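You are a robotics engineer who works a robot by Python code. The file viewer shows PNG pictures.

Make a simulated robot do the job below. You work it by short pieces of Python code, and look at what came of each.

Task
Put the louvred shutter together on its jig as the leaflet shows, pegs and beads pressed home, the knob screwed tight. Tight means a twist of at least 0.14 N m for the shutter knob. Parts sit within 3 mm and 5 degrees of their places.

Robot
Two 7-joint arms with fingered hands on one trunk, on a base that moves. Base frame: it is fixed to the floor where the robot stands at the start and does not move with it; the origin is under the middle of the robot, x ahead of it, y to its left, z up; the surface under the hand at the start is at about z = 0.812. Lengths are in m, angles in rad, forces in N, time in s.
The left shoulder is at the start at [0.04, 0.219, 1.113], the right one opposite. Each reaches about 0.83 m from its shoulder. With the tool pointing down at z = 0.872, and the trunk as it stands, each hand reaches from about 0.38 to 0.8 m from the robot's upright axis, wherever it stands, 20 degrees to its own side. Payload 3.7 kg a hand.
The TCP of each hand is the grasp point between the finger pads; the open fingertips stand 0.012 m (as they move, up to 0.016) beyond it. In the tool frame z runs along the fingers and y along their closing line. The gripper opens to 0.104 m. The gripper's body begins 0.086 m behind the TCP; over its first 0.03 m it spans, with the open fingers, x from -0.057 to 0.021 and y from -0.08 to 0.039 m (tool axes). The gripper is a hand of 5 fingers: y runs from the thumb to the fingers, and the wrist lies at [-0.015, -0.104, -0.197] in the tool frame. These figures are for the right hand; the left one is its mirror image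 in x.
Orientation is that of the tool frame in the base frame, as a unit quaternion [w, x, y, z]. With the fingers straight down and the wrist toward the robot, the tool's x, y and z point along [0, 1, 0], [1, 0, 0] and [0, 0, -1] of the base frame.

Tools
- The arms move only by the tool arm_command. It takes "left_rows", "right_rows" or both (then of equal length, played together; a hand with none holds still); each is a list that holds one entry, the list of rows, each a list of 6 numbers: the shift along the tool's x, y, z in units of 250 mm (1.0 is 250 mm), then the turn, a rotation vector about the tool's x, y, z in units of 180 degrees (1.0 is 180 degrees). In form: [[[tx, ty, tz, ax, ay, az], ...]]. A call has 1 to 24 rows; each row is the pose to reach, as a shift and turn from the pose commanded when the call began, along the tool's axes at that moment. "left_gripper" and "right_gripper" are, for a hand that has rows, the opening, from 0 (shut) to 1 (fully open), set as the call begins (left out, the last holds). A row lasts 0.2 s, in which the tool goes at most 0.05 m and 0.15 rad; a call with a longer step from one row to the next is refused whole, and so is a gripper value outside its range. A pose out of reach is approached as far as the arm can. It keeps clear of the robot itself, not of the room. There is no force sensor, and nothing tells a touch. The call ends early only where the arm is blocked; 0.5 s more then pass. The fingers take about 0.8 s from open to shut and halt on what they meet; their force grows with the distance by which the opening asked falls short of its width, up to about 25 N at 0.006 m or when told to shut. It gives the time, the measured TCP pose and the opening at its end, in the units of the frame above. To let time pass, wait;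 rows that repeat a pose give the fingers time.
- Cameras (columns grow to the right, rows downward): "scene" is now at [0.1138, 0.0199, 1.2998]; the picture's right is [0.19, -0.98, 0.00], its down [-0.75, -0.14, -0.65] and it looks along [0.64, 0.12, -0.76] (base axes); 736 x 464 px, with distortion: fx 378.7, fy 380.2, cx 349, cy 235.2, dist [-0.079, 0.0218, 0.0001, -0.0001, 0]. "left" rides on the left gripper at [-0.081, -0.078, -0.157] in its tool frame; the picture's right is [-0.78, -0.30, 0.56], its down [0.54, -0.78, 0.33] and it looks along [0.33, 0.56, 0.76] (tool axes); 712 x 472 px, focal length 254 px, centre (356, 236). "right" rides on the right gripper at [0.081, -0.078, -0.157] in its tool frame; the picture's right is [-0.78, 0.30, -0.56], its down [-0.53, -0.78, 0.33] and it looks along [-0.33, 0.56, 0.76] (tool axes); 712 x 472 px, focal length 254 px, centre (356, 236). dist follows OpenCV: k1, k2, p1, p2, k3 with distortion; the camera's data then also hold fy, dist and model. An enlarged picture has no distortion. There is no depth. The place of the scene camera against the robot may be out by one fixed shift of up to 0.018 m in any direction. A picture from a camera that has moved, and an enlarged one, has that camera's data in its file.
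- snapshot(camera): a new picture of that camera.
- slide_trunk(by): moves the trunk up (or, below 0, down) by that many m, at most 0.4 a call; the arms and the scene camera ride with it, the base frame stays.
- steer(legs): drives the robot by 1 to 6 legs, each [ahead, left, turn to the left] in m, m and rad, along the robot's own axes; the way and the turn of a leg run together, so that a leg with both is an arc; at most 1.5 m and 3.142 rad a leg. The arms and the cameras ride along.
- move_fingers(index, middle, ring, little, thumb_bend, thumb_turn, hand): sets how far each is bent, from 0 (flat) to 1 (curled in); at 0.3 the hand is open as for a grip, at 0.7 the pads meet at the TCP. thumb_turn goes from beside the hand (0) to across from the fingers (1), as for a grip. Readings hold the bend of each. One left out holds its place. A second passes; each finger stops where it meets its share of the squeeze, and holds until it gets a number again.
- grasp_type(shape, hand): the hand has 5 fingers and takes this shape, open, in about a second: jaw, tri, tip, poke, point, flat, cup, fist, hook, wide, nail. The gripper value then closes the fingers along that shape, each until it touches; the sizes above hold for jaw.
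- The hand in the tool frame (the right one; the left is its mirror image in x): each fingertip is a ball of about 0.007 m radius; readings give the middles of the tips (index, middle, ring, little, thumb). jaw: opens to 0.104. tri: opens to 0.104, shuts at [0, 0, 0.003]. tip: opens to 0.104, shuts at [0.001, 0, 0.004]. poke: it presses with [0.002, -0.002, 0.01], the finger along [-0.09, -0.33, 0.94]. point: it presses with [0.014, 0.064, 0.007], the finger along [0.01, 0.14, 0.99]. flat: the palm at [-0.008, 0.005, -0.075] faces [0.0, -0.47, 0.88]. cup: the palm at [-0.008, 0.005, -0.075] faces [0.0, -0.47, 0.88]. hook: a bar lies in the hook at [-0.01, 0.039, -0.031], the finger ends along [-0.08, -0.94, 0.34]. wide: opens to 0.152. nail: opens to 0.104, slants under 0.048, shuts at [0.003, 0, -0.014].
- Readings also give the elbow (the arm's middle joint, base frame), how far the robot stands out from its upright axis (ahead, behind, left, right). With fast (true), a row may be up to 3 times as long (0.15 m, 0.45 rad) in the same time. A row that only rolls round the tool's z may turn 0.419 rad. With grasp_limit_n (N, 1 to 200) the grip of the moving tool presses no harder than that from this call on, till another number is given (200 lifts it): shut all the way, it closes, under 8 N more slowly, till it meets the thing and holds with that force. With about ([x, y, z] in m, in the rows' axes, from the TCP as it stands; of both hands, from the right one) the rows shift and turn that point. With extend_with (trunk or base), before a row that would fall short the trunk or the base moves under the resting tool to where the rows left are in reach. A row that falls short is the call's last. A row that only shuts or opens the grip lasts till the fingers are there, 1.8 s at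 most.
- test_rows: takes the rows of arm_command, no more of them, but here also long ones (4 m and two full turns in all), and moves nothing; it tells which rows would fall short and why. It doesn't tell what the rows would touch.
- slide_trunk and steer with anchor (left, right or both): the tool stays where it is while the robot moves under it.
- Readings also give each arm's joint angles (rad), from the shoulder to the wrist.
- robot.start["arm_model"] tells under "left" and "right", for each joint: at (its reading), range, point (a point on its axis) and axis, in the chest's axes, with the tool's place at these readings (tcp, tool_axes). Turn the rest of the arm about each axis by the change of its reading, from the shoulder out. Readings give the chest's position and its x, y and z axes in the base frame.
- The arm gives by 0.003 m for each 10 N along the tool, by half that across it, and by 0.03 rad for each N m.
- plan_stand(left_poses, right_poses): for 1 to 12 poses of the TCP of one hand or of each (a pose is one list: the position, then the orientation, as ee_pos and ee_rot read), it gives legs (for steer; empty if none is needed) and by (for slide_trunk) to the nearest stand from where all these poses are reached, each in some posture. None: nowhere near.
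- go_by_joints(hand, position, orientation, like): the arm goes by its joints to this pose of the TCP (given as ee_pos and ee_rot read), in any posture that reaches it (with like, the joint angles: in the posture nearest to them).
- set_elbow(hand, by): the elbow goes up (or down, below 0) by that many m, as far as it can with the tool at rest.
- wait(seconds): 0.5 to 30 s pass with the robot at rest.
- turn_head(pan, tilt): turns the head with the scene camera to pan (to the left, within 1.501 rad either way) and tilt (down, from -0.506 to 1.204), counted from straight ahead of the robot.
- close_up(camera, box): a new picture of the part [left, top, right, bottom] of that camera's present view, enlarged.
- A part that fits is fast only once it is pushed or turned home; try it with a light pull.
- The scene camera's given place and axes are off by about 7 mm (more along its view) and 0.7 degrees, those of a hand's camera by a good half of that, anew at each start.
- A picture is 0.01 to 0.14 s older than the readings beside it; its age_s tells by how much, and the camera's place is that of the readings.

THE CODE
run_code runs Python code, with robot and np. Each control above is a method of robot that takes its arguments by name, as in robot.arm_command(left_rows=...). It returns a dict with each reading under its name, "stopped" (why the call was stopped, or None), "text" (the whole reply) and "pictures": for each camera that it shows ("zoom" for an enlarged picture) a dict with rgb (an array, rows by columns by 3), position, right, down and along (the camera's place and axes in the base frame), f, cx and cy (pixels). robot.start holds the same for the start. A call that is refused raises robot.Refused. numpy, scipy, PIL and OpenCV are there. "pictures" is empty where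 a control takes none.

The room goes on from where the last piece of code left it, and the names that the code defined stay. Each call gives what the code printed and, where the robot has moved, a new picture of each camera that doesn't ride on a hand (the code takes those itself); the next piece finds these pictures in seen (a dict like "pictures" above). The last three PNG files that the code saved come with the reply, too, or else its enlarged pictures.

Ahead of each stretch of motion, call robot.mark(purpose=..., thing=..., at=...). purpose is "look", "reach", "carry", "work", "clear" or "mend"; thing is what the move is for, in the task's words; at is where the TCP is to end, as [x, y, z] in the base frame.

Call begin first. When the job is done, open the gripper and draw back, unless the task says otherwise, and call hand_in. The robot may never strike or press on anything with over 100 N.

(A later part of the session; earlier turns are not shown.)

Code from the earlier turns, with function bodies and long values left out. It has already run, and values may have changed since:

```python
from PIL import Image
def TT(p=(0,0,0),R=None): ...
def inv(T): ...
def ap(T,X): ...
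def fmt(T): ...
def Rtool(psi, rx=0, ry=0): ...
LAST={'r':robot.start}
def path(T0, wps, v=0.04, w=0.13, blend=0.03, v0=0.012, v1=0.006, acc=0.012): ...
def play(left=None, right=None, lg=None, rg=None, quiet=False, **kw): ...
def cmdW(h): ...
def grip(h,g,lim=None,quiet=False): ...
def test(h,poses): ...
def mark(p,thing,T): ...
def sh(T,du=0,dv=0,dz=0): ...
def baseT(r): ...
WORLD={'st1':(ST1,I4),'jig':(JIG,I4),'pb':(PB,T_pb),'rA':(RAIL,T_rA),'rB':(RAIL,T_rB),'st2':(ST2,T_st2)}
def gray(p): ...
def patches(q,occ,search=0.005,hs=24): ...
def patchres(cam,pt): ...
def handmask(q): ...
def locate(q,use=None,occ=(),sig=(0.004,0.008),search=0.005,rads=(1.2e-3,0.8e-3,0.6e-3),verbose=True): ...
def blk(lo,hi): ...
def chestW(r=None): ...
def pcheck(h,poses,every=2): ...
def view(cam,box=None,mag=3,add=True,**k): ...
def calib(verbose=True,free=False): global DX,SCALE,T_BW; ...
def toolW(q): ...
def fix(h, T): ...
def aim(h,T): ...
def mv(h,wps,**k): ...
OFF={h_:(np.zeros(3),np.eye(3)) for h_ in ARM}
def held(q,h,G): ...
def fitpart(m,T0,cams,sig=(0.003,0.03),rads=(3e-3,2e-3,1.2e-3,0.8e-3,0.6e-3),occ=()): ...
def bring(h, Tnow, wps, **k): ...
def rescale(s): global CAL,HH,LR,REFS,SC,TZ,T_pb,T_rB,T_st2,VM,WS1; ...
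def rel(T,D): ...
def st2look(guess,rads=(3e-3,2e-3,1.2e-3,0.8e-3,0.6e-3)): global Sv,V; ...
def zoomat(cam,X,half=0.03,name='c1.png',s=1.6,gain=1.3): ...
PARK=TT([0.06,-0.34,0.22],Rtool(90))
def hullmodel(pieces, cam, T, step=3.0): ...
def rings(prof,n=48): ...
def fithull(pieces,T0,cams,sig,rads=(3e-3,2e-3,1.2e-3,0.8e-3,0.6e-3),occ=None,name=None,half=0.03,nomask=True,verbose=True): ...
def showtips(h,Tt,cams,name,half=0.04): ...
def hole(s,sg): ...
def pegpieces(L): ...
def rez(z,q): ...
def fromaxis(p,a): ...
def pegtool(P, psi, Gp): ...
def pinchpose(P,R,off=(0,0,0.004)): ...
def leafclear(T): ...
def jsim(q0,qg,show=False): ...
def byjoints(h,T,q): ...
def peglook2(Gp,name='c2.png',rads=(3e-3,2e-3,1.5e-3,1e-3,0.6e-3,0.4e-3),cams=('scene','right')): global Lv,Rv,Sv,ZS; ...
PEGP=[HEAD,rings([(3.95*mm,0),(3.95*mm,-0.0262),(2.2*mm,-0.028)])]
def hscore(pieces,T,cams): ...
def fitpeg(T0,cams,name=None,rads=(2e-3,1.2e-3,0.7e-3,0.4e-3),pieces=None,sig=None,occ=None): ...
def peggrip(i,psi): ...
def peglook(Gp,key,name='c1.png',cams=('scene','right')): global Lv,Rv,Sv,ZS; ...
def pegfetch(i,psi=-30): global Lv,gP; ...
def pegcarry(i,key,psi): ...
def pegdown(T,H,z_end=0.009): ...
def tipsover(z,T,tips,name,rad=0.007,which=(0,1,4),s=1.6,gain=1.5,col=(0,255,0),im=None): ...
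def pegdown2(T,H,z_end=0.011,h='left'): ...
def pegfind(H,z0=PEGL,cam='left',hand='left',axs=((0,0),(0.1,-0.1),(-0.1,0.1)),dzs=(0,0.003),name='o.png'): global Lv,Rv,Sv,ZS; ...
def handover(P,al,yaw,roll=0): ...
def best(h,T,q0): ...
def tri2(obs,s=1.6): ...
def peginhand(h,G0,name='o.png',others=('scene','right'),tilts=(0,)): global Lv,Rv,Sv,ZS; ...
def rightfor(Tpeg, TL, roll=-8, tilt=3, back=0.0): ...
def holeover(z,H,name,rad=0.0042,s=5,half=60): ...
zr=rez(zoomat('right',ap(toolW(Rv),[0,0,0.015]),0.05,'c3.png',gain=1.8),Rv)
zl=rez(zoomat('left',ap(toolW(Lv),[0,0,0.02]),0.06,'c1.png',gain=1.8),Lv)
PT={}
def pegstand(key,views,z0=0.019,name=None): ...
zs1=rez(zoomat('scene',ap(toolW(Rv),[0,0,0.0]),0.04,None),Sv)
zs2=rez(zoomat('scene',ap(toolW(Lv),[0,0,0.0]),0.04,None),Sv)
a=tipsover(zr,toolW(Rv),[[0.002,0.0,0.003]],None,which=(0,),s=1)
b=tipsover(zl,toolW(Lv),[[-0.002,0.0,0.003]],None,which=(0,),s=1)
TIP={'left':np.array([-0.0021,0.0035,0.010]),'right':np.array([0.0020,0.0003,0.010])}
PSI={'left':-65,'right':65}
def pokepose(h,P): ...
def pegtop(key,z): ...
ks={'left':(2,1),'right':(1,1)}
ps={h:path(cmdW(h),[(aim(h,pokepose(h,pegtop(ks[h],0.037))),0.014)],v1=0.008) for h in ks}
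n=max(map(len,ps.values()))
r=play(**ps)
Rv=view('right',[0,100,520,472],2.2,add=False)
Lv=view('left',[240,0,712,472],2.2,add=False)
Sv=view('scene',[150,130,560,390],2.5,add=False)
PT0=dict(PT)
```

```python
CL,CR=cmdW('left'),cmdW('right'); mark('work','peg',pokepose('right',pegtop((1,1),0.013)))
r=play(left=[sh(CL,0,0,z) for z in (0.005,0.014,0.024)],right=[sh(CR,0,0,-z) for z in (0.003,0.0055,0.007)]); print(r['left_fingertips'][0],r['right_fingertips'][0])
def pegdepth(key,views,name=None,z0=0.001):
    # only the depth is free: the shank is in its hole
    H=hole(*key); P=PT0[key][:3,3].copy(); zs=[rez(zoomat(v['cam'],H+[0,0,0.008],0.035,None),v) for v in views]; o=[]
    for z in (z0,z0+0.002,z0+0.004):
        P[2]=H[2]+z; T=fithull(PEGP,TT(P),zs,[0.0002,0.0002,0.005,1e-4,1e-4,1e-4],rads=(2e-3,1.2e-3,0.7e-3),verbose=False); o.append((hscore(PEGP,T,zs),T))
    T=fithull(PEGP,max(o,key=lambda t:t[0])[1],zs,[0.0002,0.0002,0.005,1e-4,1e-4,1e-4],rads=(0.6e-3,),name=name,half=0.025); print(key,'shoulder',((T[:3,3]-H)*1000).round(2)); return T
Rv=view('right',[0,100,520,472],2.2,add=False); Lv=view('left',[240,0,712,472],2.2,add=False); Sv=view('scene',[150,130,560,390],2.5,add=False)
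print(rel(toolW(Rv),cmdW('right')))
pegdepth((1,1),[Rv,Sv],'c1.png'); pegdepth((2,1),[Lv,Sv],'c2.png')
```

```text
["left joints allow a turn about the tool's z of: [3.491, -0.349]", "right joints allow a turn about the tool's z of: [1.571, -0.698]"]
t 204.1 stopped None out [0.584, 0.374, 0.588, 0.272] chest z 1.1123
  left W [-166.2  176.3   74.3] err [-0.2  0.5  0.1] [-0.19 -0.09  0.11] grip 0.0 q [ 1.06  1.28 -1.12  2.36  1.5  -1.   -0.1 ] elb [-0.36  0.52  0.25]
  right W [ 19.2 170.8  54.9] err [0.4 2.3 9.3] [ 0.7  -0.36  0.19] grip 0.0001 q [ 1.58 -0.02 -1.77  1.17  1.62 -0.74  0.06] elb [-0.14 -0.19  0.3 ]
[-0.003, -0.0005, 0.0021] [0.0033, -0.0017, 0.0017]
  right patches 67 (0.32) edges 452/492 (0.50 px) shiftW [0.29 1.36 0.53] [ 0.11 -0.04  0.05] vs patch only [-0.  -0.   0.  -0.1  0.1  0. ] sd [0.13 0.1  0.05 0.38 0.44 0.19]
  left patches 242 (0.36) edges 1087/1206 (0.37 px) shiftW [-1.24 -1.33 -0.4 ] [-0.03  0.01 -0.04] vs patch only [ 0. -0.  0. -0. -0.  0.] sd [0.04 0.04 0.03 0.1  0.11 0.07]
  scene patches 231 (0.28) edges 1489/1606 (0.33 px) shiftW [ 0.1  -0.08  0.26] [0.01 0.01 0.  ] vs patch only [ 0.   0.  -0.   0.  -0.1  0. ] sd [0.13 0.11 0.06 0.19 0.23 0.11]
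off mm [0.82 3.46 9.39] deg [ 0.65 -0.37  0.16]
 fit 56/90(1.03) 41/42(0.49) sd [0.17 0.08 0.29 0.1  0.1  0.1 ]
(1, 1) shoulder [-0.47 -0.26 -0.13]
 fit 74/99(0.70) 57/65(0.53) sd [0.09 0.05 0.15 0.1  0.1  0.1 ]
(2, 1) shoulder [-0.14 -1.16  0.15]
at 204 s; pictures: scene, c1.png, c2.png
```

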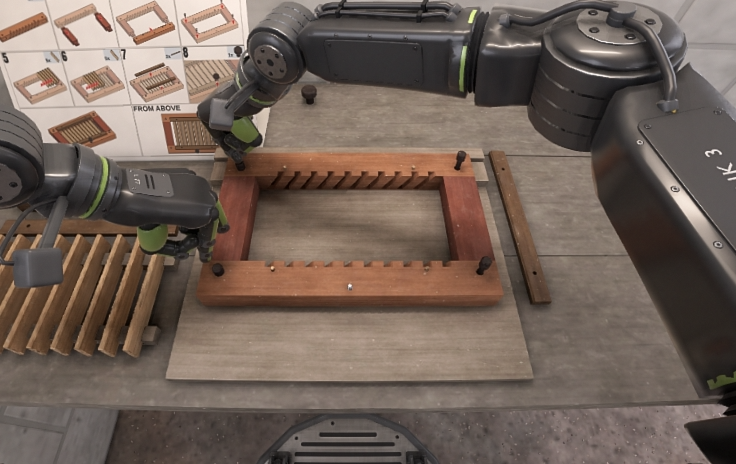

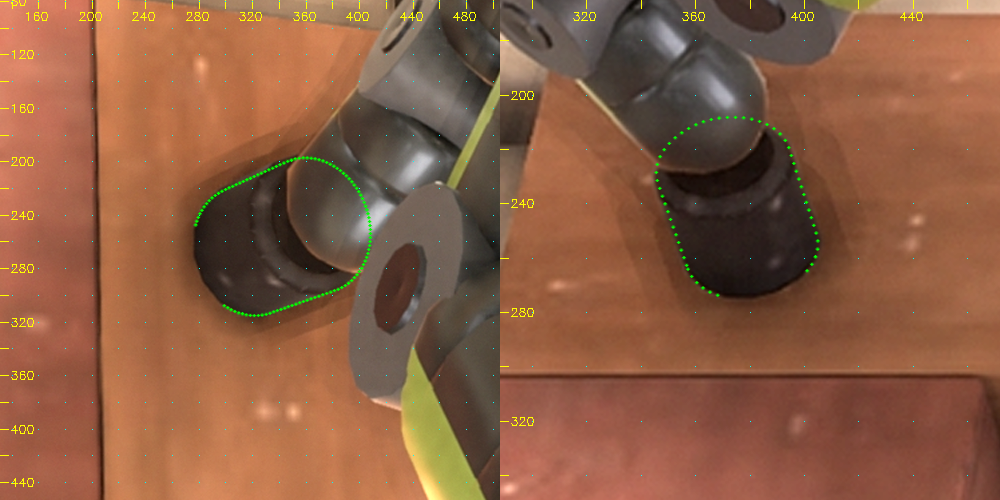

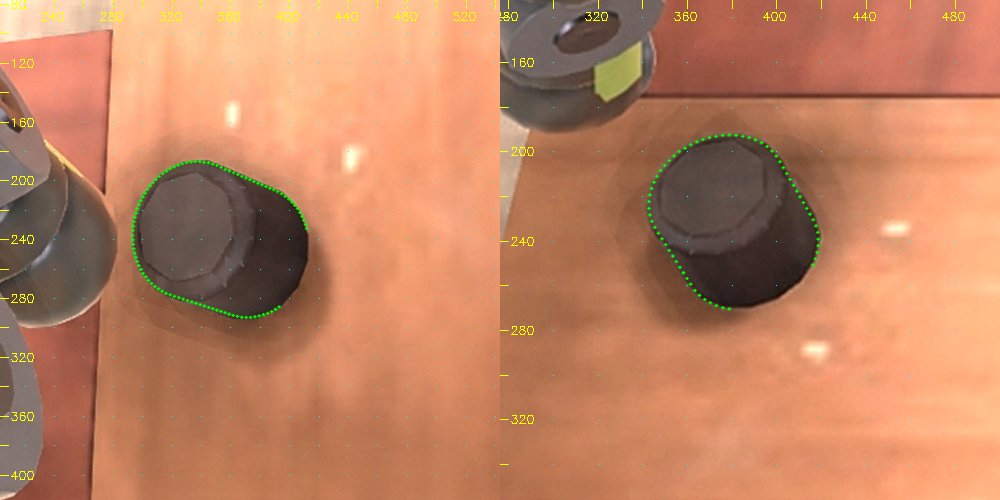

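```python
CL,CR=cmdW('left'),cmdW('right')
r=play(right=[sh(CR,0,0,-0.0025)]); print(r['right_fingertips'][0])
TIP={'left':np.array([-0.0025,-0.0003,0.0095]),'right':np.array([0.0024,0.0,0.0095])}; PT=dict(PT0)
ks={'left':(2,-1),'right':(1,-1)}; CR=cmdW('right')
hv={h:aim(h,pokepose(h,pegtop(ks[h],0.042))) for h in ks}
pR=path(CR,[(sh(CR,0,0,0.035),0.015),sh(hv['right'],0,0.05,0.012),hv['right']],v=0.042); pL=[CL]*2+path(CL,[sh(CL,0,-0.03,0.015),sh(hv['left'],0,0.05,0.012),hv['left']],v=0.04)
print(len(pL),len(pR),test('left',pL)[:30],test('right',pR)[:30])
mark('reach','peg',hv['right'])
r=play(left=pL,right=pR); print(r['left_fingertips'][0],r['right_fingertips'][0])
Rv=view('right',[0,100,520,472],2.2,add=False); Lv=view('left',[240,0,712,472],2.2,add=False); Sv=view('scene',[150,130,560,390],2.5,add=False)
for h,V in (('left',Lv),('right',Rv)): print(h,((ap(toolW(V),r[h+'_fingertips'][0])-pegtop(ks[h],0.0322))*1000).round(1))
Image.fromarray(np.hstack([(zoomat('right',hole(1,-1)+[0,0,0.03],0.035,None)['rgb']*1.7).clip(0,255).astype(np.uint8),(zoomat('left',hole(2,-1)+[0,0,0.03],0.035,None)['rgb']*1.7).clip(0,255).astype(np.uint8)])).save('c1.png')
```

```text
["right joints allow a turn about the tool's z of: [1.571, -0.698]"]
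t 204.7 stopped None out [0.585, 0.374, 0.589, 0.272] chest z 1.1124
  right W [ 20.2 172.5  55.9] err [ 1.3  4.  12.8] [ 0.91 -0.44  0.19] grip 0.0001 q [ 1.58 -0.02 -1.76  1.16  1.62 -0.73  0.05] elb [-0.14 -0.19  0.3 ]
[0.003, -0.0048, 0.0011]
14 13 every row is in reach
left fin every row is in reach
right fi
["left joints allow a turn about the tool's z of: [2.094, -1.571]", "right joints allow a turn about the tool's z of: [3.316, -2.443]"]
t 208.5 stopped None out [0.584, 0.374, 0.279, 0.525] chest z 1.1113
  left W [-165.5 -167.6   83.5] err [-0.7  0.  -1.5] [-0.2   0.02  0.11] grip 0.0 q [ 1.27  0.05 -1.37  1.9   0.95 -1.32  0.65] elb [-0.16  0.21  0.21]
  right W [  18.5 -172.4   86.8] err [-1.1 -0.1 -0.3] [ 0.16 -0.17  0.19] grip 0.0001 q [ 1.62  0.89 -1.68  1.63  1.9  -0.91 -0.52] elb [-0.25 -0.45  0.31]
[-0.0018, 0.0014, 0.0028] [0.0023, 0.0005, 0.0026]
  right patches 103 (0.30) edges 611/701 (0.45 px) shiftW [ 0.01 -0.13 -0.28] [-0.04  0.01 -0.07] vs patch only [ 0.  -0.  -0.  -0.  -0.1  0. ] sd [0.11 0.06 0.04 0.16 0.28 0.12]
  left patches 251 (0.36) edges 405/434 (0.41 px) shiftW [-1.23 -1.4  -0.29] [ 0.12 -0.06 -0.04] vs patch only [-0. -0.  0.  0.  0.  0.] sd [0.05 0.06 0.03 0.14 0.14 0.09]
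  scene patches 218 (0.29) edges 909/1010 (0.41 px) shiftW [0.03 0.04 0.11] [-0.   -0.01 -0.  ] vs patch only [ 0.   0.1 -0.   0.1 -0.   0. ] sd [0.25 0.18 0.06 0.33 0.44 0.15]
left [ 1.1 -1.6 14.9]
right [ 0.2 -0.9 17.3]
at 208 s; pictures: scene, c1.png
```

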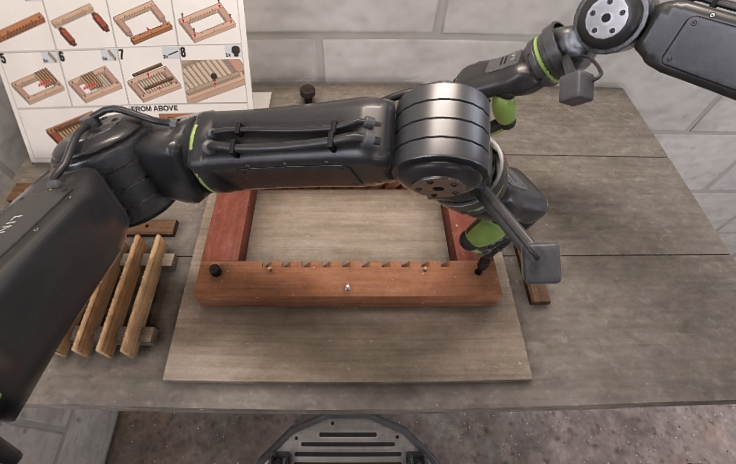

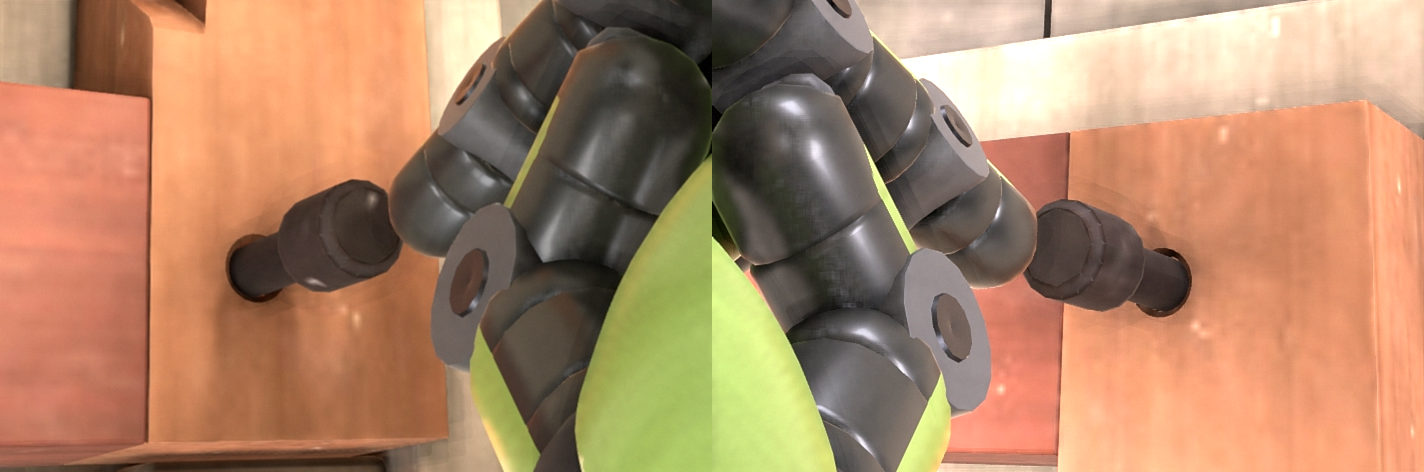

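```python
mark('work','peg',pokepose('right',pegtop((1,-1),0.013)))
CL,CR=cmdW('left'),sh(cmdW('right'),0,0.0006,0)
zs_=(0.036,0.031,0.026,0.020,0.014,0.008,0.004,0.002)
r=play(left=[sh(CL,0,0,z-0.0402) for z in zs_],right=[sh(CR,0,0,z-0.0425) for z in zs_]); print(r['left_fingertips'][0],r['right_fingertips'][0])
Rv=view('right',[0,100,520,472],2.2,add=False); Lv=view('left',[240,0,712,472],2.2,add=False); Sv=view('scene',[150,130,560,390],2.5,add=False)
print(rel(toolW(Rv),cmdW('right')),rel(toolW(Lv),cmdW('left')),toolW(Rv)[2,3],toolW(Lv)[2,3])
pegdepth((1,-1),[Rv],'c1.png'); pegdepth((2,-1),[Lv,Sv],'c2.png')
```

```text
["left joints allow a turn about the tool's z of: [2.094, -1.571]", "right joints allow a turn about the tool's z of: [3.316, -2.443]"]
t 210.5 stopped None out [0.585, 0.375, 0.281, 0.521] chest z 1.1127
  left W [-165.3 -169.3   53.7] err [-0.5 -1.7  6.9] [-0.52 -0.24 -0.03] grip 0.0 q [ 1.21  0.06 -1.41  1.88  0.88 -1.26  0.64] elb [-0.16  0.22  0.19]
  right W [  19.8 -169.8   56.5] err [0.2 1.9 9.9] [ 0.66 -0.47  0.19] grip 0.0001 q [ 1.54  0.88 -1.68  1.6   1.87 -0.84 -0.55] elb [-0.24 -0.45  0.29]
[-0.0036, -0.0033, 0.0015] [0.0027, -0.0021, 0.0021]
  right patches 88 (0.28) edges 501/569 (0.42 px) shiftW [ 1.07 -0.68  0.07] [ 0.07 -0.03  0.06] vs patch only [ 0.  -0.  -0.   0.  -0.1  0. ] sd [0.1  0.06 0.05 0.17 0.29 0.13]
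  left patches 247 (0.39) edges 209/260 (0.49 px) shiftW [-1.4  -0.99  0.43] [ 0.08 -0.06 -0.01] vs patch only [-0.  0.  0.  0.  0.  0.] sd [0.05 0.05 0.04 0.14 0.13 0.09]
  scene patches 181 (0.29) edges 622/702 (0.44 px) shiftW [0.36 0.05 0.37] [-0.01  0.03  0.  ] vs patch only [-0.  -0.1 -0.  -0.1  0.1 -0. ] sd [0.32 0.22 0.07 0.4  0.56 0.19]
off mm [0.8  2.36 8.88] deg [ 0.61 -0.59  0.14] off mm [-1.02 -2.56  6.74] deg [-0.52 -0.28  0.  ] 0.05547483009108228 0.05353175859952644
 fit 56/101(0.95) sd [0.18 0.09 0.34 0.1  0.1  0.1 ]
(1, -1) shoulder [-0.1   0.74 -0.1 ]
 fit 39/91(1.47) 39/56(0.83) sd [0.16 0.09 0.32 0.1  0.1  0.1 ]
(2, -1) shoulder [-0.57  0.36 -0.11]
at 210 s; pictures: scene, c1.png, c2.png
```

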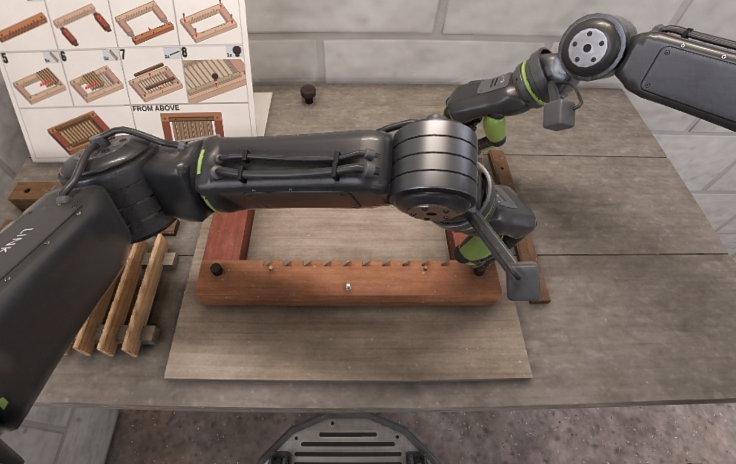

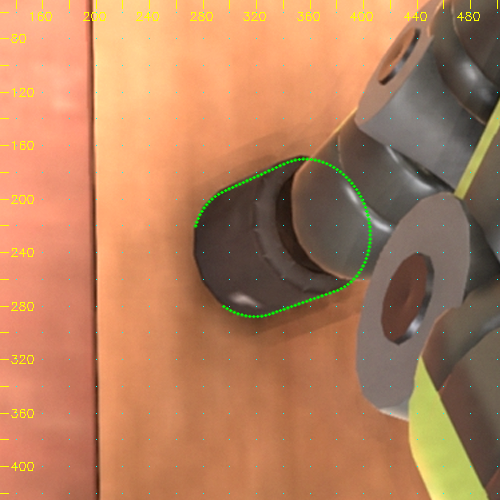

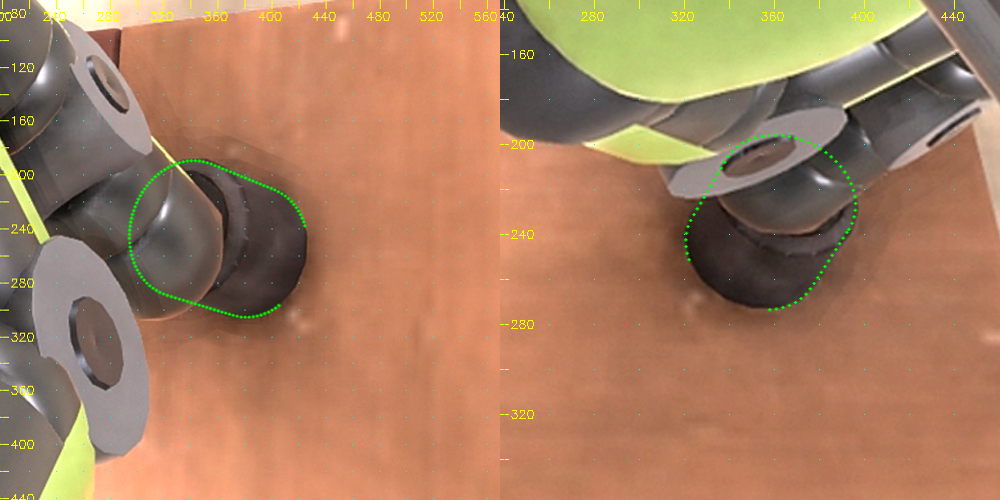

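```python
def headgrip(h,key): P=PT0[key][:3,3].copy(); P[2]=hole(*key)[2]+0.0128; return TT(P,Rtool(PSI[h]))@TT([0,-0.0005,0])
OFF['left']=(np.array([0.0008,0.0008,0.0006]),np.eye(3)); OFF['right']=(np.array([0.0003,0.0,0.0]),np.eye(3))
up={h:aim(h,sh(headgrip(h,ks[h]),0,0,0.028)) for h in ks}
mark('clear','peg',up['right'])
r=play(**{h:[sh(cmdW(h),0,0,0.008),sh(cmdW(h),0,0,0.018),up[h]] for h in ks},quiet=True)
mark('reach','peg',headgrip('right',(1,-1)))
r=robot.grasp_type(shape='tri',hand='right'); r=robot.grasp_type(shape='tri',hand='left'); LAST['r']=r
Rv=view('right',[0,100,520,472],2.2,add=False); Lv=view('left',[240,0,712,472],2.2,add=False)
fix('right',toolW(Rv)); fix('left',toolW(Lv))
r=play(**{h:[aim(h,sh(headgrip(h,ks[h]),0,0,z)) for z in (0.022,0.015,0.008,0.003,0.0)] for h in ks},lg=0.26,rg=0.26)
Rv=view('right',[0,100,520,472],2.2,add=False); Lv=view('left',[240,0,712,472],2.2,add=False)
print(rel(toolW(Rv),headgrip('right',ks['right'])),rel(toolW(Lv),headgrip('left',ks['left'])))
def both(name,kr,kl,half=0.035):
    Image.fromarray(np.hstack([(zoomat('right',hole(*kr)+[0,0,0.01],half,None)['rgb']*1.7).clip(0,255).astype(np.uint8),(zoomat('left',hole(*kl)+[0,0,0.01],half,None)['rgb']*1.7).clip(0,255).astype(np.uint8)])).save(name)
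both('c1.png',(1,-1),(2,-1))
```

```text
right patches 100 (0.31) edges 638/707 (0.44 px) shiftW [-0.1   0.13 -0.17] [-0.02  0.03 -0.01] vs patch only [ 0.   0.   0.   0.  -0.1  0. ] sd [0.1  0.06 0.04 0.16 0.27 0.11]
  left patches 252 (0.40) edges 419/435 (0.44 px) shiftW [-1.93 -0.71 -0.49] [ 0.05 -0.07 -0.06] vs patch only [-0.  0.  0.  0.  0.  0.] sd [0.05 0.06 0.03 0.14 0.13 0.09]
  offset [-1.  -0.6  0.1] [-0.1   0.14 -0.  ]
  offset [0.2 1.4 0.5] [-0.2  -0.08  0.05]
["left joints allow a turn about the tool's z of: [2.094, -1.571]", "right joints allow a turn about the tool's z of: [3.316, -2.443]"]
t 215.5 stopped None out [0.582, 0.371, 0.282, 0.523] chest z 1.1165
  left W [-168.3 -167.8   46.6] err [-0.3 -0.2 -0.5] [ 0.09 -0.06  0.04] grip 0.0311 q [ 1.18  0.07 -1.43  1.9   0.84 -1.26  0.65] elb [-0.16  0.22  0.19]
  right W [  15.5 -171.4   47.6] err [-0.2 -0.1  0.4] [ 0.16 -0.3   0.05] grip 0.0324 q [ 1.52  0.88 -1.69  1.62  1.85 -0.83 -0.54] elb [-0.25 -0.45  0.29]
  right patches 87 (0.34) edges 472/529 (0.39 px) shiftW [-0.26 -0.2   0.8 ] [-0.   -0.04  0.04] vs patch only [ 0.1  0.  -0.   0.  -0.2  0. ] sd [0.1  0.06 0.05 0.18 0.3  0.13]
  left patches 248 (0.40) edges 234/251 (0.49 px) shiftW [-1.44 -1.1  -0.32] [ 0.1   0.07 -0.06] vs patch only [-0.  0. -0.  0.  0.  0.] sd [0.05 0.05 0.04 0.14 0.13 0.08]
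off mm [-0.5  -0.02 -0.49] deg [ 0.08 -0.1   0.03] off mm [-0.96  0.59 -0.73] deg [-0.17 -0.25 -0.04]
at 215 s; pictures: scene, c1.png
```

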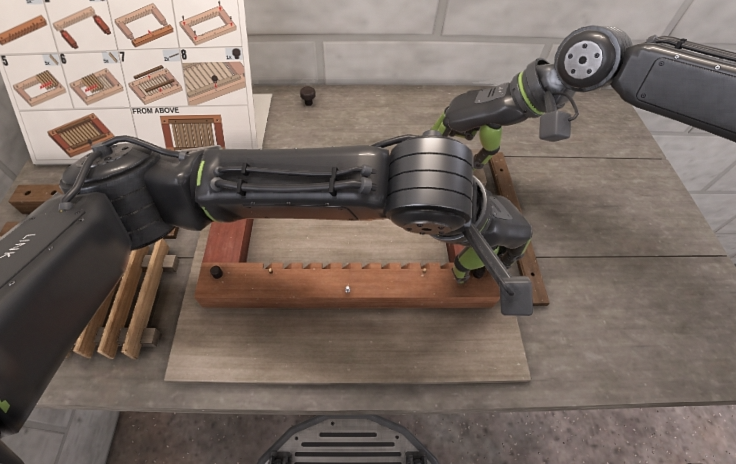

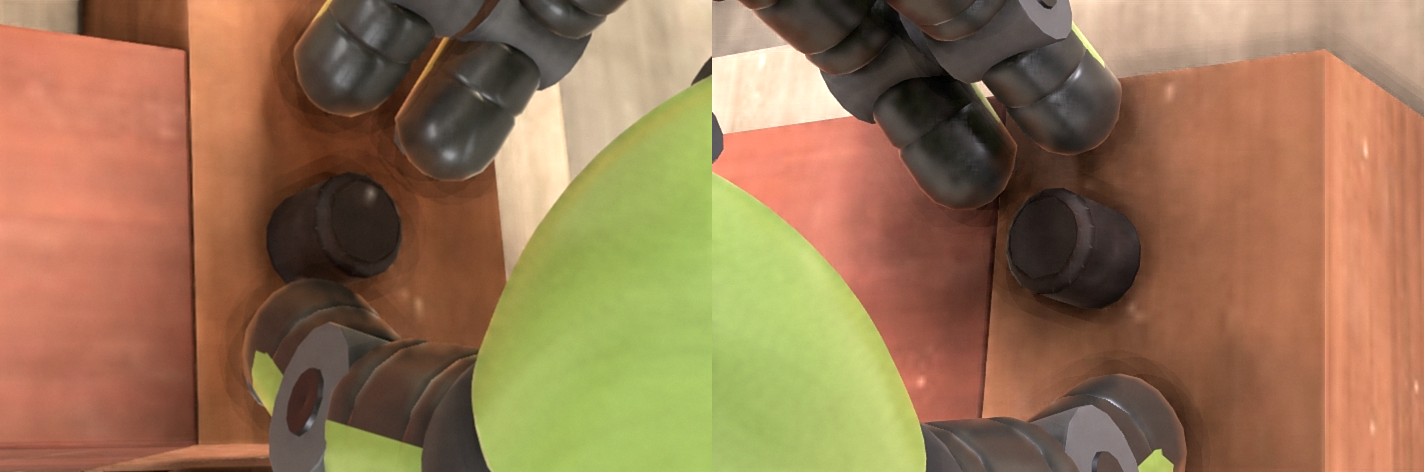

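```python
print(r['left_fingertips'],r['right_fingertips'])
CL,CR=sh(cmdW('left'),0.0005,0,0.0009),sh(cmdW('right'),0,0,0.0004)
r=play(left=[CL],right=[CR],lg=0.05,rg=0.05,grasp_limit_n=7); print(r['left_fingertips'],r['right_fingertips'])
both('c1.png',(1,-1),(2,-1))
```

```text
[[-0.009, 0.0205, 0.0048], [0.0087, 0.0219, 0.0037], [0.025, -0.0075, -0.056], [0.0364, -0.0076, -0.0624], [0.0002, -0.0232, 0.0031]] [[0.0092, 0.0199, 0.0035], [-0.0089, 0.0194, 0.0029], [-0.0243, -0.0072, -0.0574], [-0.0369, -0.0076, -0.0619], [0.0016, -0.0172, 0.0006]]
["left joints allow a turn about the tool's z of: [2.094, -1.571]", "right joints allow a turn about the tool's z of: [3.316, -2.443]"]
t 216.2 stopped None out [0.582, 0.371, 0.282, 0.523] chest z 1.1164
  left W [-166.8 -168.6   46.7] err [ 0.7 -1.  -1.3] [-0.02 -0.07  0.04] grip 0.0155 q [ 1.19  0.07 -1.43  1.9   0.85 -1.26  0.65] elb [-0.16  0.22  0.19]
  right W [  15.6 -171.6   48.1] err [-0.2 -0.3  0.5] [ 0.16 -0.3   0.05] grip 0.0124 q [ 1.53  0.88 -1.69  1.62  1.85 -0.83 -0.54] elb [-0.25 -0.45  0.29]
[[-0.0079, 0.0129, 0.0038], [0.0093, 0.0133, 0.0027], [0.0254, -0.0069, -0.0569], [0.0369, -0.0077, -0.0631], [-0.0005, -0.0125, 0.0025]] [[0.0101, 0.0125, 0.0035], [-0.0095, 0.0136, 0.0044], [-0.0256, -0.0063, -0.056], [-0.0369, -0.0076, -0.0619], [-0.0001, -0.0138, 0.0032]]
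at 216 s; pictures: scene, c1.png
```

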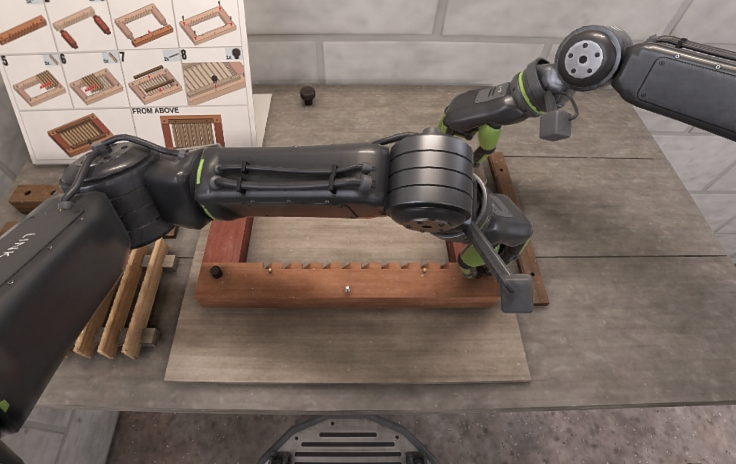

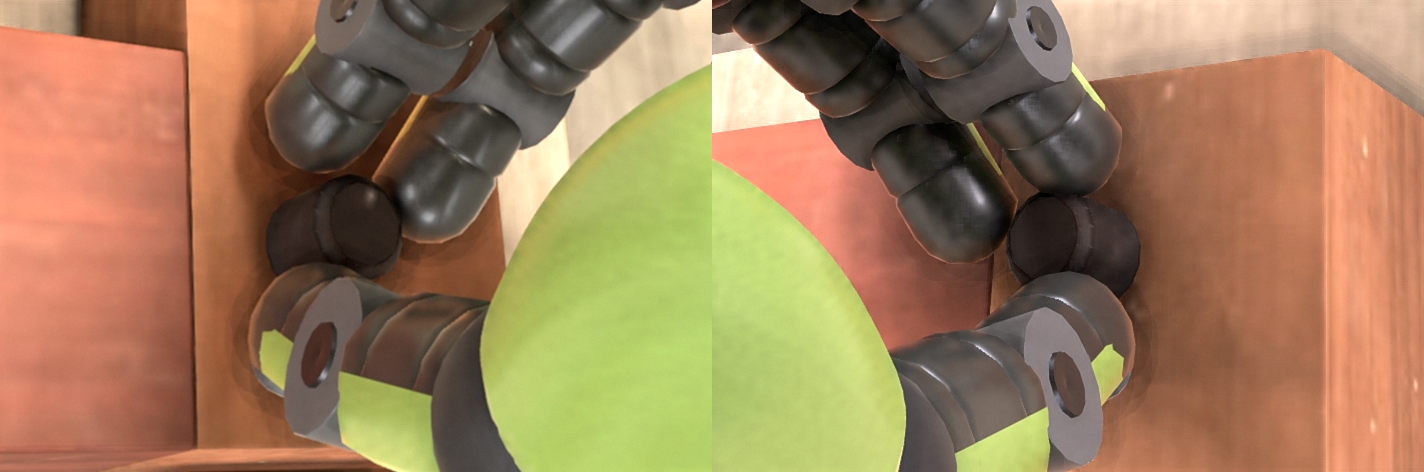

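```python
mark('work','peg',sh(CR,0,0,0.0035))
zz=(0,0,0,0.0015,0.0035)
r=play(left=[sh(CL,0,0,z) for z in zz],right=[sh(CR,0,0,z) for z in zz]); print(r['left_fingertips'],r['right_fingertips'])
both('c1.png',(1,-1),(2,-1))
Rv=view('right',[0,100,520,472],2.2,add=False,use=['jig']); Lv=view('left',[240,0,712,472],2.2,add=False,use=['jig']); Sv=view('scene',[150,130,560,390],2.5,add=False,use=['jig'])
print(toolW(Rv)[2,3],toolW(Lv)[2,3])
for k in ('st1','st2'):
    T=fitpart(WORLD[k][0],WORLD[k][1],[Rv,Lv,Sv]); T=T[0] if isinstance(T,tuple) else T; print(k,fmt(inv(WORLD[k][1])@T))
pegdepth((1,-1),[Rv],'c3.png'); pegdepth((2,-1),[Lv],'c2.png')
```

```text
["left joints allow a turn about the tool's z of: [2.094, -1.571]", "right joints allow a turn about the tool's z of: [3.316, -2.443]"]
t 217.8 stopped None out [0.582, 0.372, 0.282, 0.524] chest z 1.1165
  left W [-167.3 -168.3   52.5] err [ 0.3 -0.7  1. ] [-0.13 -0.19 -0.1 ] grip 0.0077 q [ 1.2   0.06 -1.42  1.9   0.86 -1.27  0.65] elb [-0.16  0.22  0.19]
  right W [  16.4 -171.5   51.2] err [ 0.7 -0.2  0.1] [ 0.27 -0.34  0.05] grip 0.0102 q [ 1.53  0.89 -1.69  1.62  1.85 -0.84 -0.54] elb [-0.24 -0.45  0.29]
[[-0.008, 0.0092, 0.0043], [0.0089, 0.0087, 0.0017], [0.0251, -0.0047, -0.0631], [0.0375, -0.0057, -0.0686], [-0.001, -0.0081, 0.0017]] [[0.0079, 0.0096, 0.0033], [-0.0091, 0.0099, 0.0024], [-0.025, -0.0047, -0.0634], [-0.0359, -0.0058, -0.069], [-0.0007, -0.0088, 0.002]]
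  right patches 92 (0.34) edges 0/1 (1.49 px) shiftW [-0.06  0.12  0.62] [ 0.   -0.02 -0.04] vs patch only [ 0.  0. -0.  0. -0.  0.] sd [0.15 0.09 0.07 0.23 0.42 0.13]
  left patches 257 (0.38) edges 38/42 (0.36 px) shiftW [-1.37 -0.66 -1.08] [ 0.09 -0.01  0.03] vs patch only [-0.  0. -0.  0.  0. -0.] sd [0.05 0.05 0.03 0.14 0.13 0.08]
  scene patches 163 (0.29) edges 72/93 (0.71 px) shiftW [ 0.25 -0.04  0.3 ] [-0.    0.02 -0.  ] vs patch only [ 0.1 -0.  -0.   0.  -0.1  0. ] sd [0.3  0.24 0.07 0.46 0.54 0.19]
0.05097484768271737 0.05207446875367583
 fit 284/299(0.36) 61/62(0.13) 3/5(1.03) sd [0.13 0.18 0.19 2.22 4.23 1.48]
  part mm [0.3  0.51 0.14] deg [-0.01 -0.25 -0.02]
st1 mm [ 0.22  0.48 -0.6 ] deg [-0.01 -0.05  0.01]
 fit 16/23(0.57) 65/98(0.37) 171/193(0.32) sd [0.17 0.08 0.25 1.51 3.43 0.86]
  part mm [-149.92    0.6    -0.61] deg [-0.2  -0.45 -0.21]
st2 mm [ 0.54 -0.12 -0.8 ] deg [-0.16 -0.34 -0.18]
 fit 47/70(0.91) sd [0.18 0.11 0.3  0.1  0.1  0.1 ]
(1, -1) shoulder [-0.08  0.81 -0.29]
 fit 43/58(0.56) sd [0.18 0.1  0.31 0.1  0.1  0.1 ]
(2, -1) shoulder [-0.5   0.34  0.48]
at 218 s; pictures: scene, c1.png, c3.png, c2.png
```

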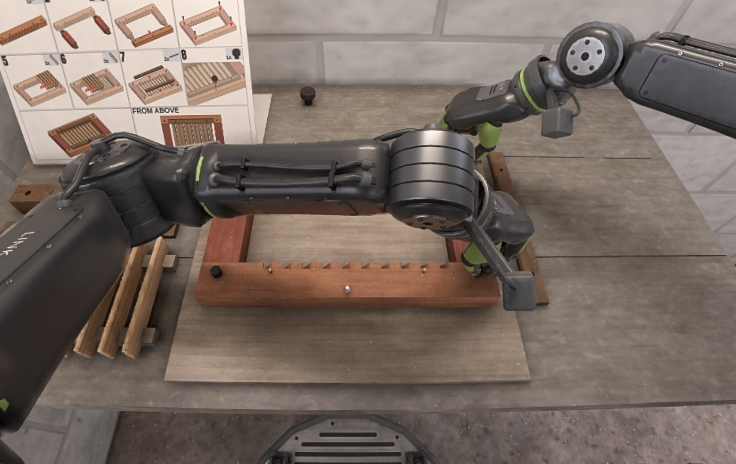

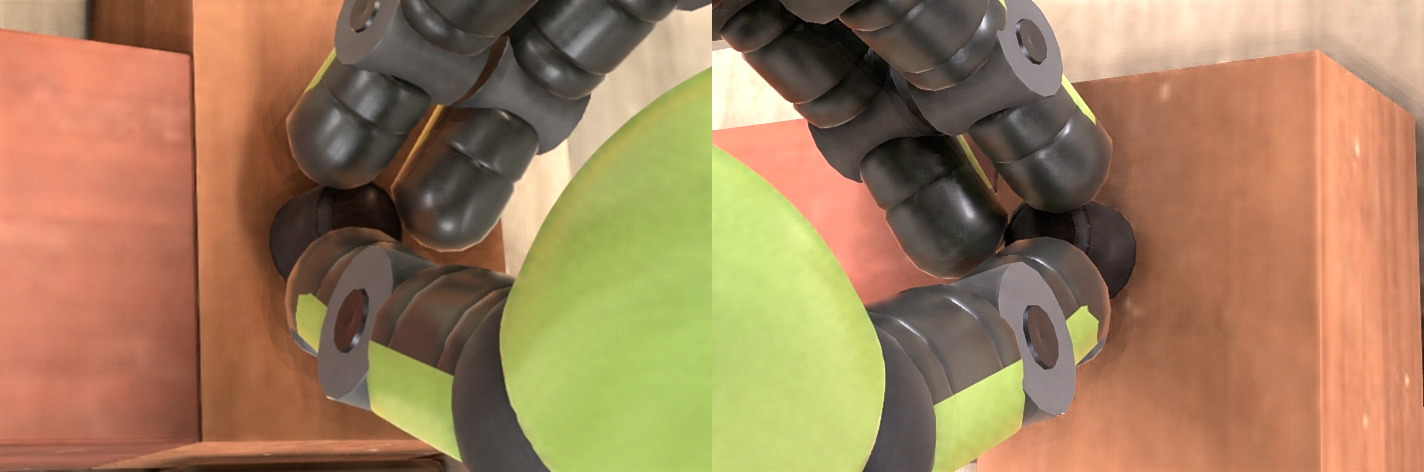

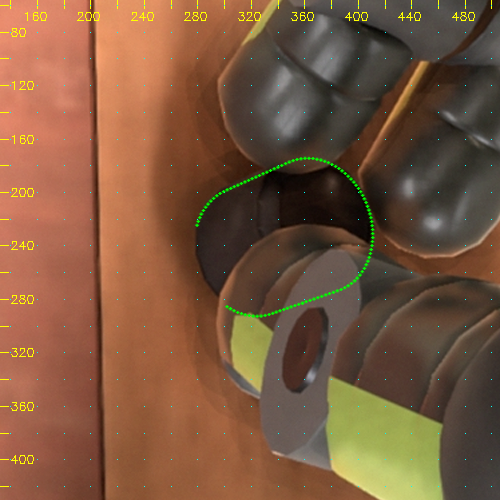

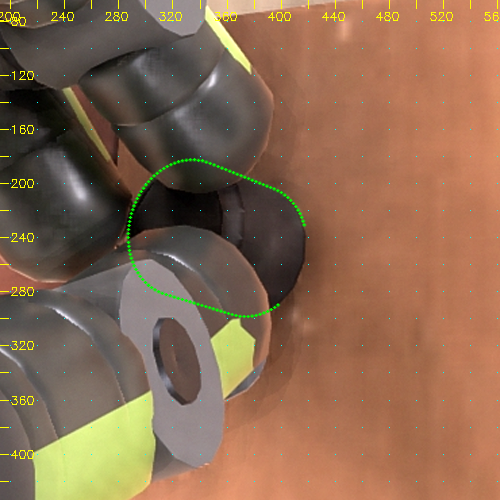

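```python
CL,CR=cmdW('left'),cmdW('right'); OFF['right']=(np.zeros(3),np.eye(3)); OFF['left']=(np.array([0.0008,0.0,0.0004]),np.eye(3))
gFL=headgrip('left',(1,1)); print(fmt(PARK))
pR=path(CR,[(sh(CR,0,0,0.03),0.02),PARK],v=0.035); pL=path(CL,[(sh(CL,0,0,0.03),0.02),aim('left',sh(gFL,-0.03,-0.05,0.04)),aim('left',sh(gFL,0,0,0.018))],v=0.042)
pcheck('right',pR,3); print(len(pL),len(pR),test('left',pL)[:30],test('right',pR)[:30])
mark('reach','peg',gFL)
r=play(left=pL,right=pR,lg=0.24,rg=0.4)
Lv=view('left',[240,0,712,472],2.2,add=False); fix('left',toolW(Lv))
r=mv('left',[(sh(gFL,0,0,-0.0003),0.008)],quiet=True)
r=grip('left',0.03,lim=9); print(r['left_fingertips'])
Lv=view('left',[240,0,712,472],2.2,add=False); print(rel(toolW(Lv),gFL)); z=zoomat('left',hole(1,1)+[0,0,0.01],0.035,'c1.png',gain=1.7)
```

```text
mm [  60. -340.  220.] deg [  0. 180.   0.]
0 [ 0.016 -0.171  0.062] D 0.449 e 0.0001 sw 95 [ 1.55  0.88 -1.69  1.62  1.86 -0.86 -0.52] sw 10..130 post min 0.114
3 [ 0.029 -0.222  0.123] D 0.483 e 0.0000 sw 90 [ 1.62  0.91 -1.59  1.45  2.05 -1.13 -0.82] sw 20..130 post min 0.110
6 [ 0.049 -0.297  0.185] D 0.548 e 0.0000 sw 85 [ 1.7   0.84 -1.52  1.05  2.18 -1.52 -1.21] sw 40..120 post min 0.122
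9 [ 0.06 -0.34  0.22] D 0.589 e 0.0000 sw 83 [ 1.76  0.71 -1.52  0.67  2.18 -1.77 -1.47] sw 50..120 post min 0.144
13 10 every row is in reach
left fin every row is in reach
right fi
["left joints allow a turn about the tool's z of: [2.443, -3.316]", "right joints allow a turn about the tool's z of: [3.84, -0.175]"]
t 221.6 stopped None out [0.622, 0.373, 0.52, 0.501] chest z 1.1118
  left W [ 18.3 171.   65.8] err [ 1.  -0.   0.3] [ 0.13 -0.23  0.09] grip 0.0257 q [ 1.17  0.84 -1.1   1.63  1.59 -1.15 -0.47] elb [-0.25  0.45  0.22]
  right W [  59.9 -342.6  220. ] err [-0.1 -2.6  0. ] [ 0.09 -0.14 -0.26] grip 0.0424 q [ 1.77  0.71 -1.5   0.66  2.17 -1.78 -1.47] elb [-0.21 -0.41  0.35]
  left patches 218 (0.30) edges 1237/1366 (0.35 px) shiftW [-1.02 -0.99 -0.06] [ 0.04 -0.02 -0.02] vs patch only [-0. -0.  0.  0.  0.  0.] sd [0.05 0.04 0.04 0.1  0.14 0.11]
  offset [-0.3  1.4 -0.4] [-0.14  0.26  0.05]
["left joints allow a turn about the tool's z of: [2.443, -3.316]"]
t 224.3 stopped None out [0.623, 0.374, 0.521, 0.501] chest z 1.1103
  left W [ 18.  170.7  46.1] err [ 1.7 -1.8 -0.2] [ 0.   -0.05  0.04] grip 0.0084 q [ 1.15  0.85 -1.14  1.62  1.6  -1.11 -0.49] elb [-0.25  0.45  0.21]
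[[-0.0087, 0.0108, 0.0039], [0.0078, 0.0079, 0.0039], [0.025, -0.0076, -0.0592], [0.0356, -0.0071, -0.0664], [-0.0016, -0.0107, 0.002]]
  left patches 210 (0.29) edges 1129/1244 (0.42 px) shiftW [-1.72  0.2   0.3 ] [-0.05 -0.06 -0.07] vs patch only [-0.  0.  0.  0.  0.  0.] sd [0.05 0.04 0.03 0.1  0.14 0.11]
off mm [ 0.11 -0.09 -1.18] deg [-0.09  0.13 -0.04]
at 224 s; pictures: scene, c1.png
```

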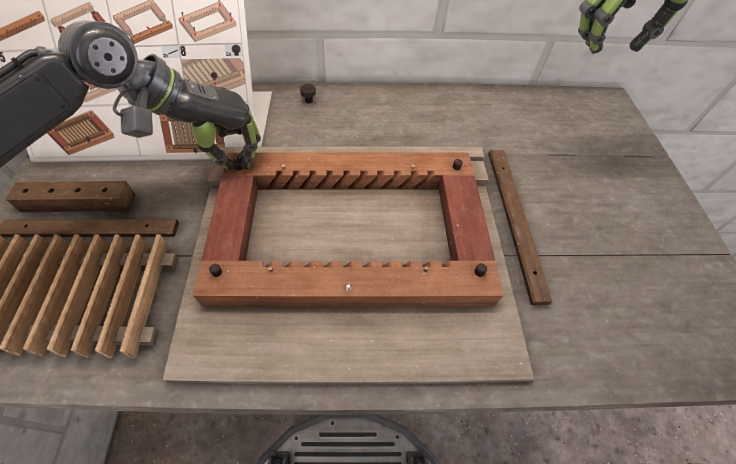

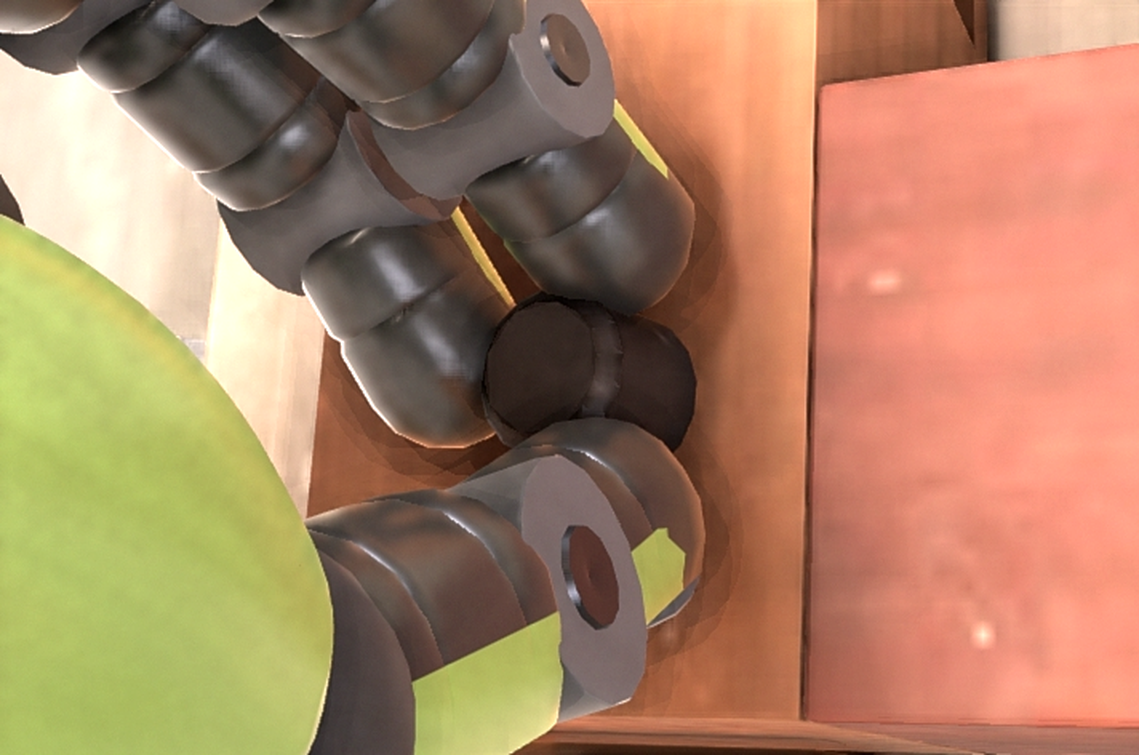

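```python
def pullcheck(key):
    global Lv,Rv,Sv
    CL=cmdW('left'); mark('work','peg',sh(CL,0,0,0.0035))
    r=play(left=[sh(CL,0,0,0.0018),sh(CL,0,0,0.0035)]); print(r['left_fingertips'])
    Rv=view('right',[60,0,420,280],3,add=False,use=['jig'],verbose=False); Lv=view('left',[240,0,712,472],2.2,add=False,use=['jig'],verbose=False); Sv=view('scene',[150,130,560,390],2.5,add=False,use=['jig'],verbose=False)
    print(toolW(Lv)[2,3])
    for k in ('st1','st2'): T=fitpart(WORLD[k][0],WORLD[k][1],[Rv,Lv,Sv]); T=T[0] if isinstance(T,tuple) else T; print(k,fmt(inv(WORLD[k][1])@T))
    pegdepth(key,[Lv,Sv],'c1.png')
pullcheck((1,1))
Image.fromarray(np.hstack([(zoomat('right',hole(*k)+[0,0,0.006],0.03,None)['rgb']*1.7).clip(0,255).astype(np.uint8)[:,150:562] for k in ((1,-1),(2,-1),(2,1))])).save('c3.png')
```

```text
["left joints allow a turn about the tool's z of: [2.443, -3.316]"]
t 225.2 stopped None out [0.623, 0.374, 0.522, 0.501] chest z 1.1103
  left W [ 15.6 172.2  48.7] err [-0.7 -0.2 -1.1] [ 0.21  0.2  -0.22] grip 0.0046 q [ 1.16  0.85 -1.14  1.62  1.6  -1.11 -0.49] elb [-0.25  0.45  0.21]
[[-0.0087, 0.0108, 0.0039], [0.0087, 0.0071, 0.0039], [0.0249, -0.0055, -0.0646], [0.0359, -0.0049, -0.0701], [0.0001, -0.0097, 0.0032]]
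0.04766078066930576
 fit 538/589(0.45) 596/634(0.28) 620/658(0.22) sd [0.05 0.07 0.07 0.61 1.75 0.37]
  part mm [-0.4   0.98  0.94] deg [ 0.13 -0.17  0.14]
st1 mm [-0.48  0.95  0.2 ] deg [0.12 0.03 0.17]
 fit 473/492(0.34) 120/135(0.27) 465/490(0.29) sd [0.05 0.07 0.07 0.45 1.59 0.22]
  part mm [-150.92    0.72    0.23] deg [-0.02 -0.19  0.06]
st2 mm [-0.46  0.01  0.05] deg [ 0.03 -0.07  0.1 ]
 fit 42/69(0.82) 21/37(0.83) sd [0.14 0.07 0.2  0.1  0.1  0.1 ]
(1, 1) shoulder [-0.33 -0.13 -1.29]
at 225 s; pictures: scene, c1.png, c3.png
```

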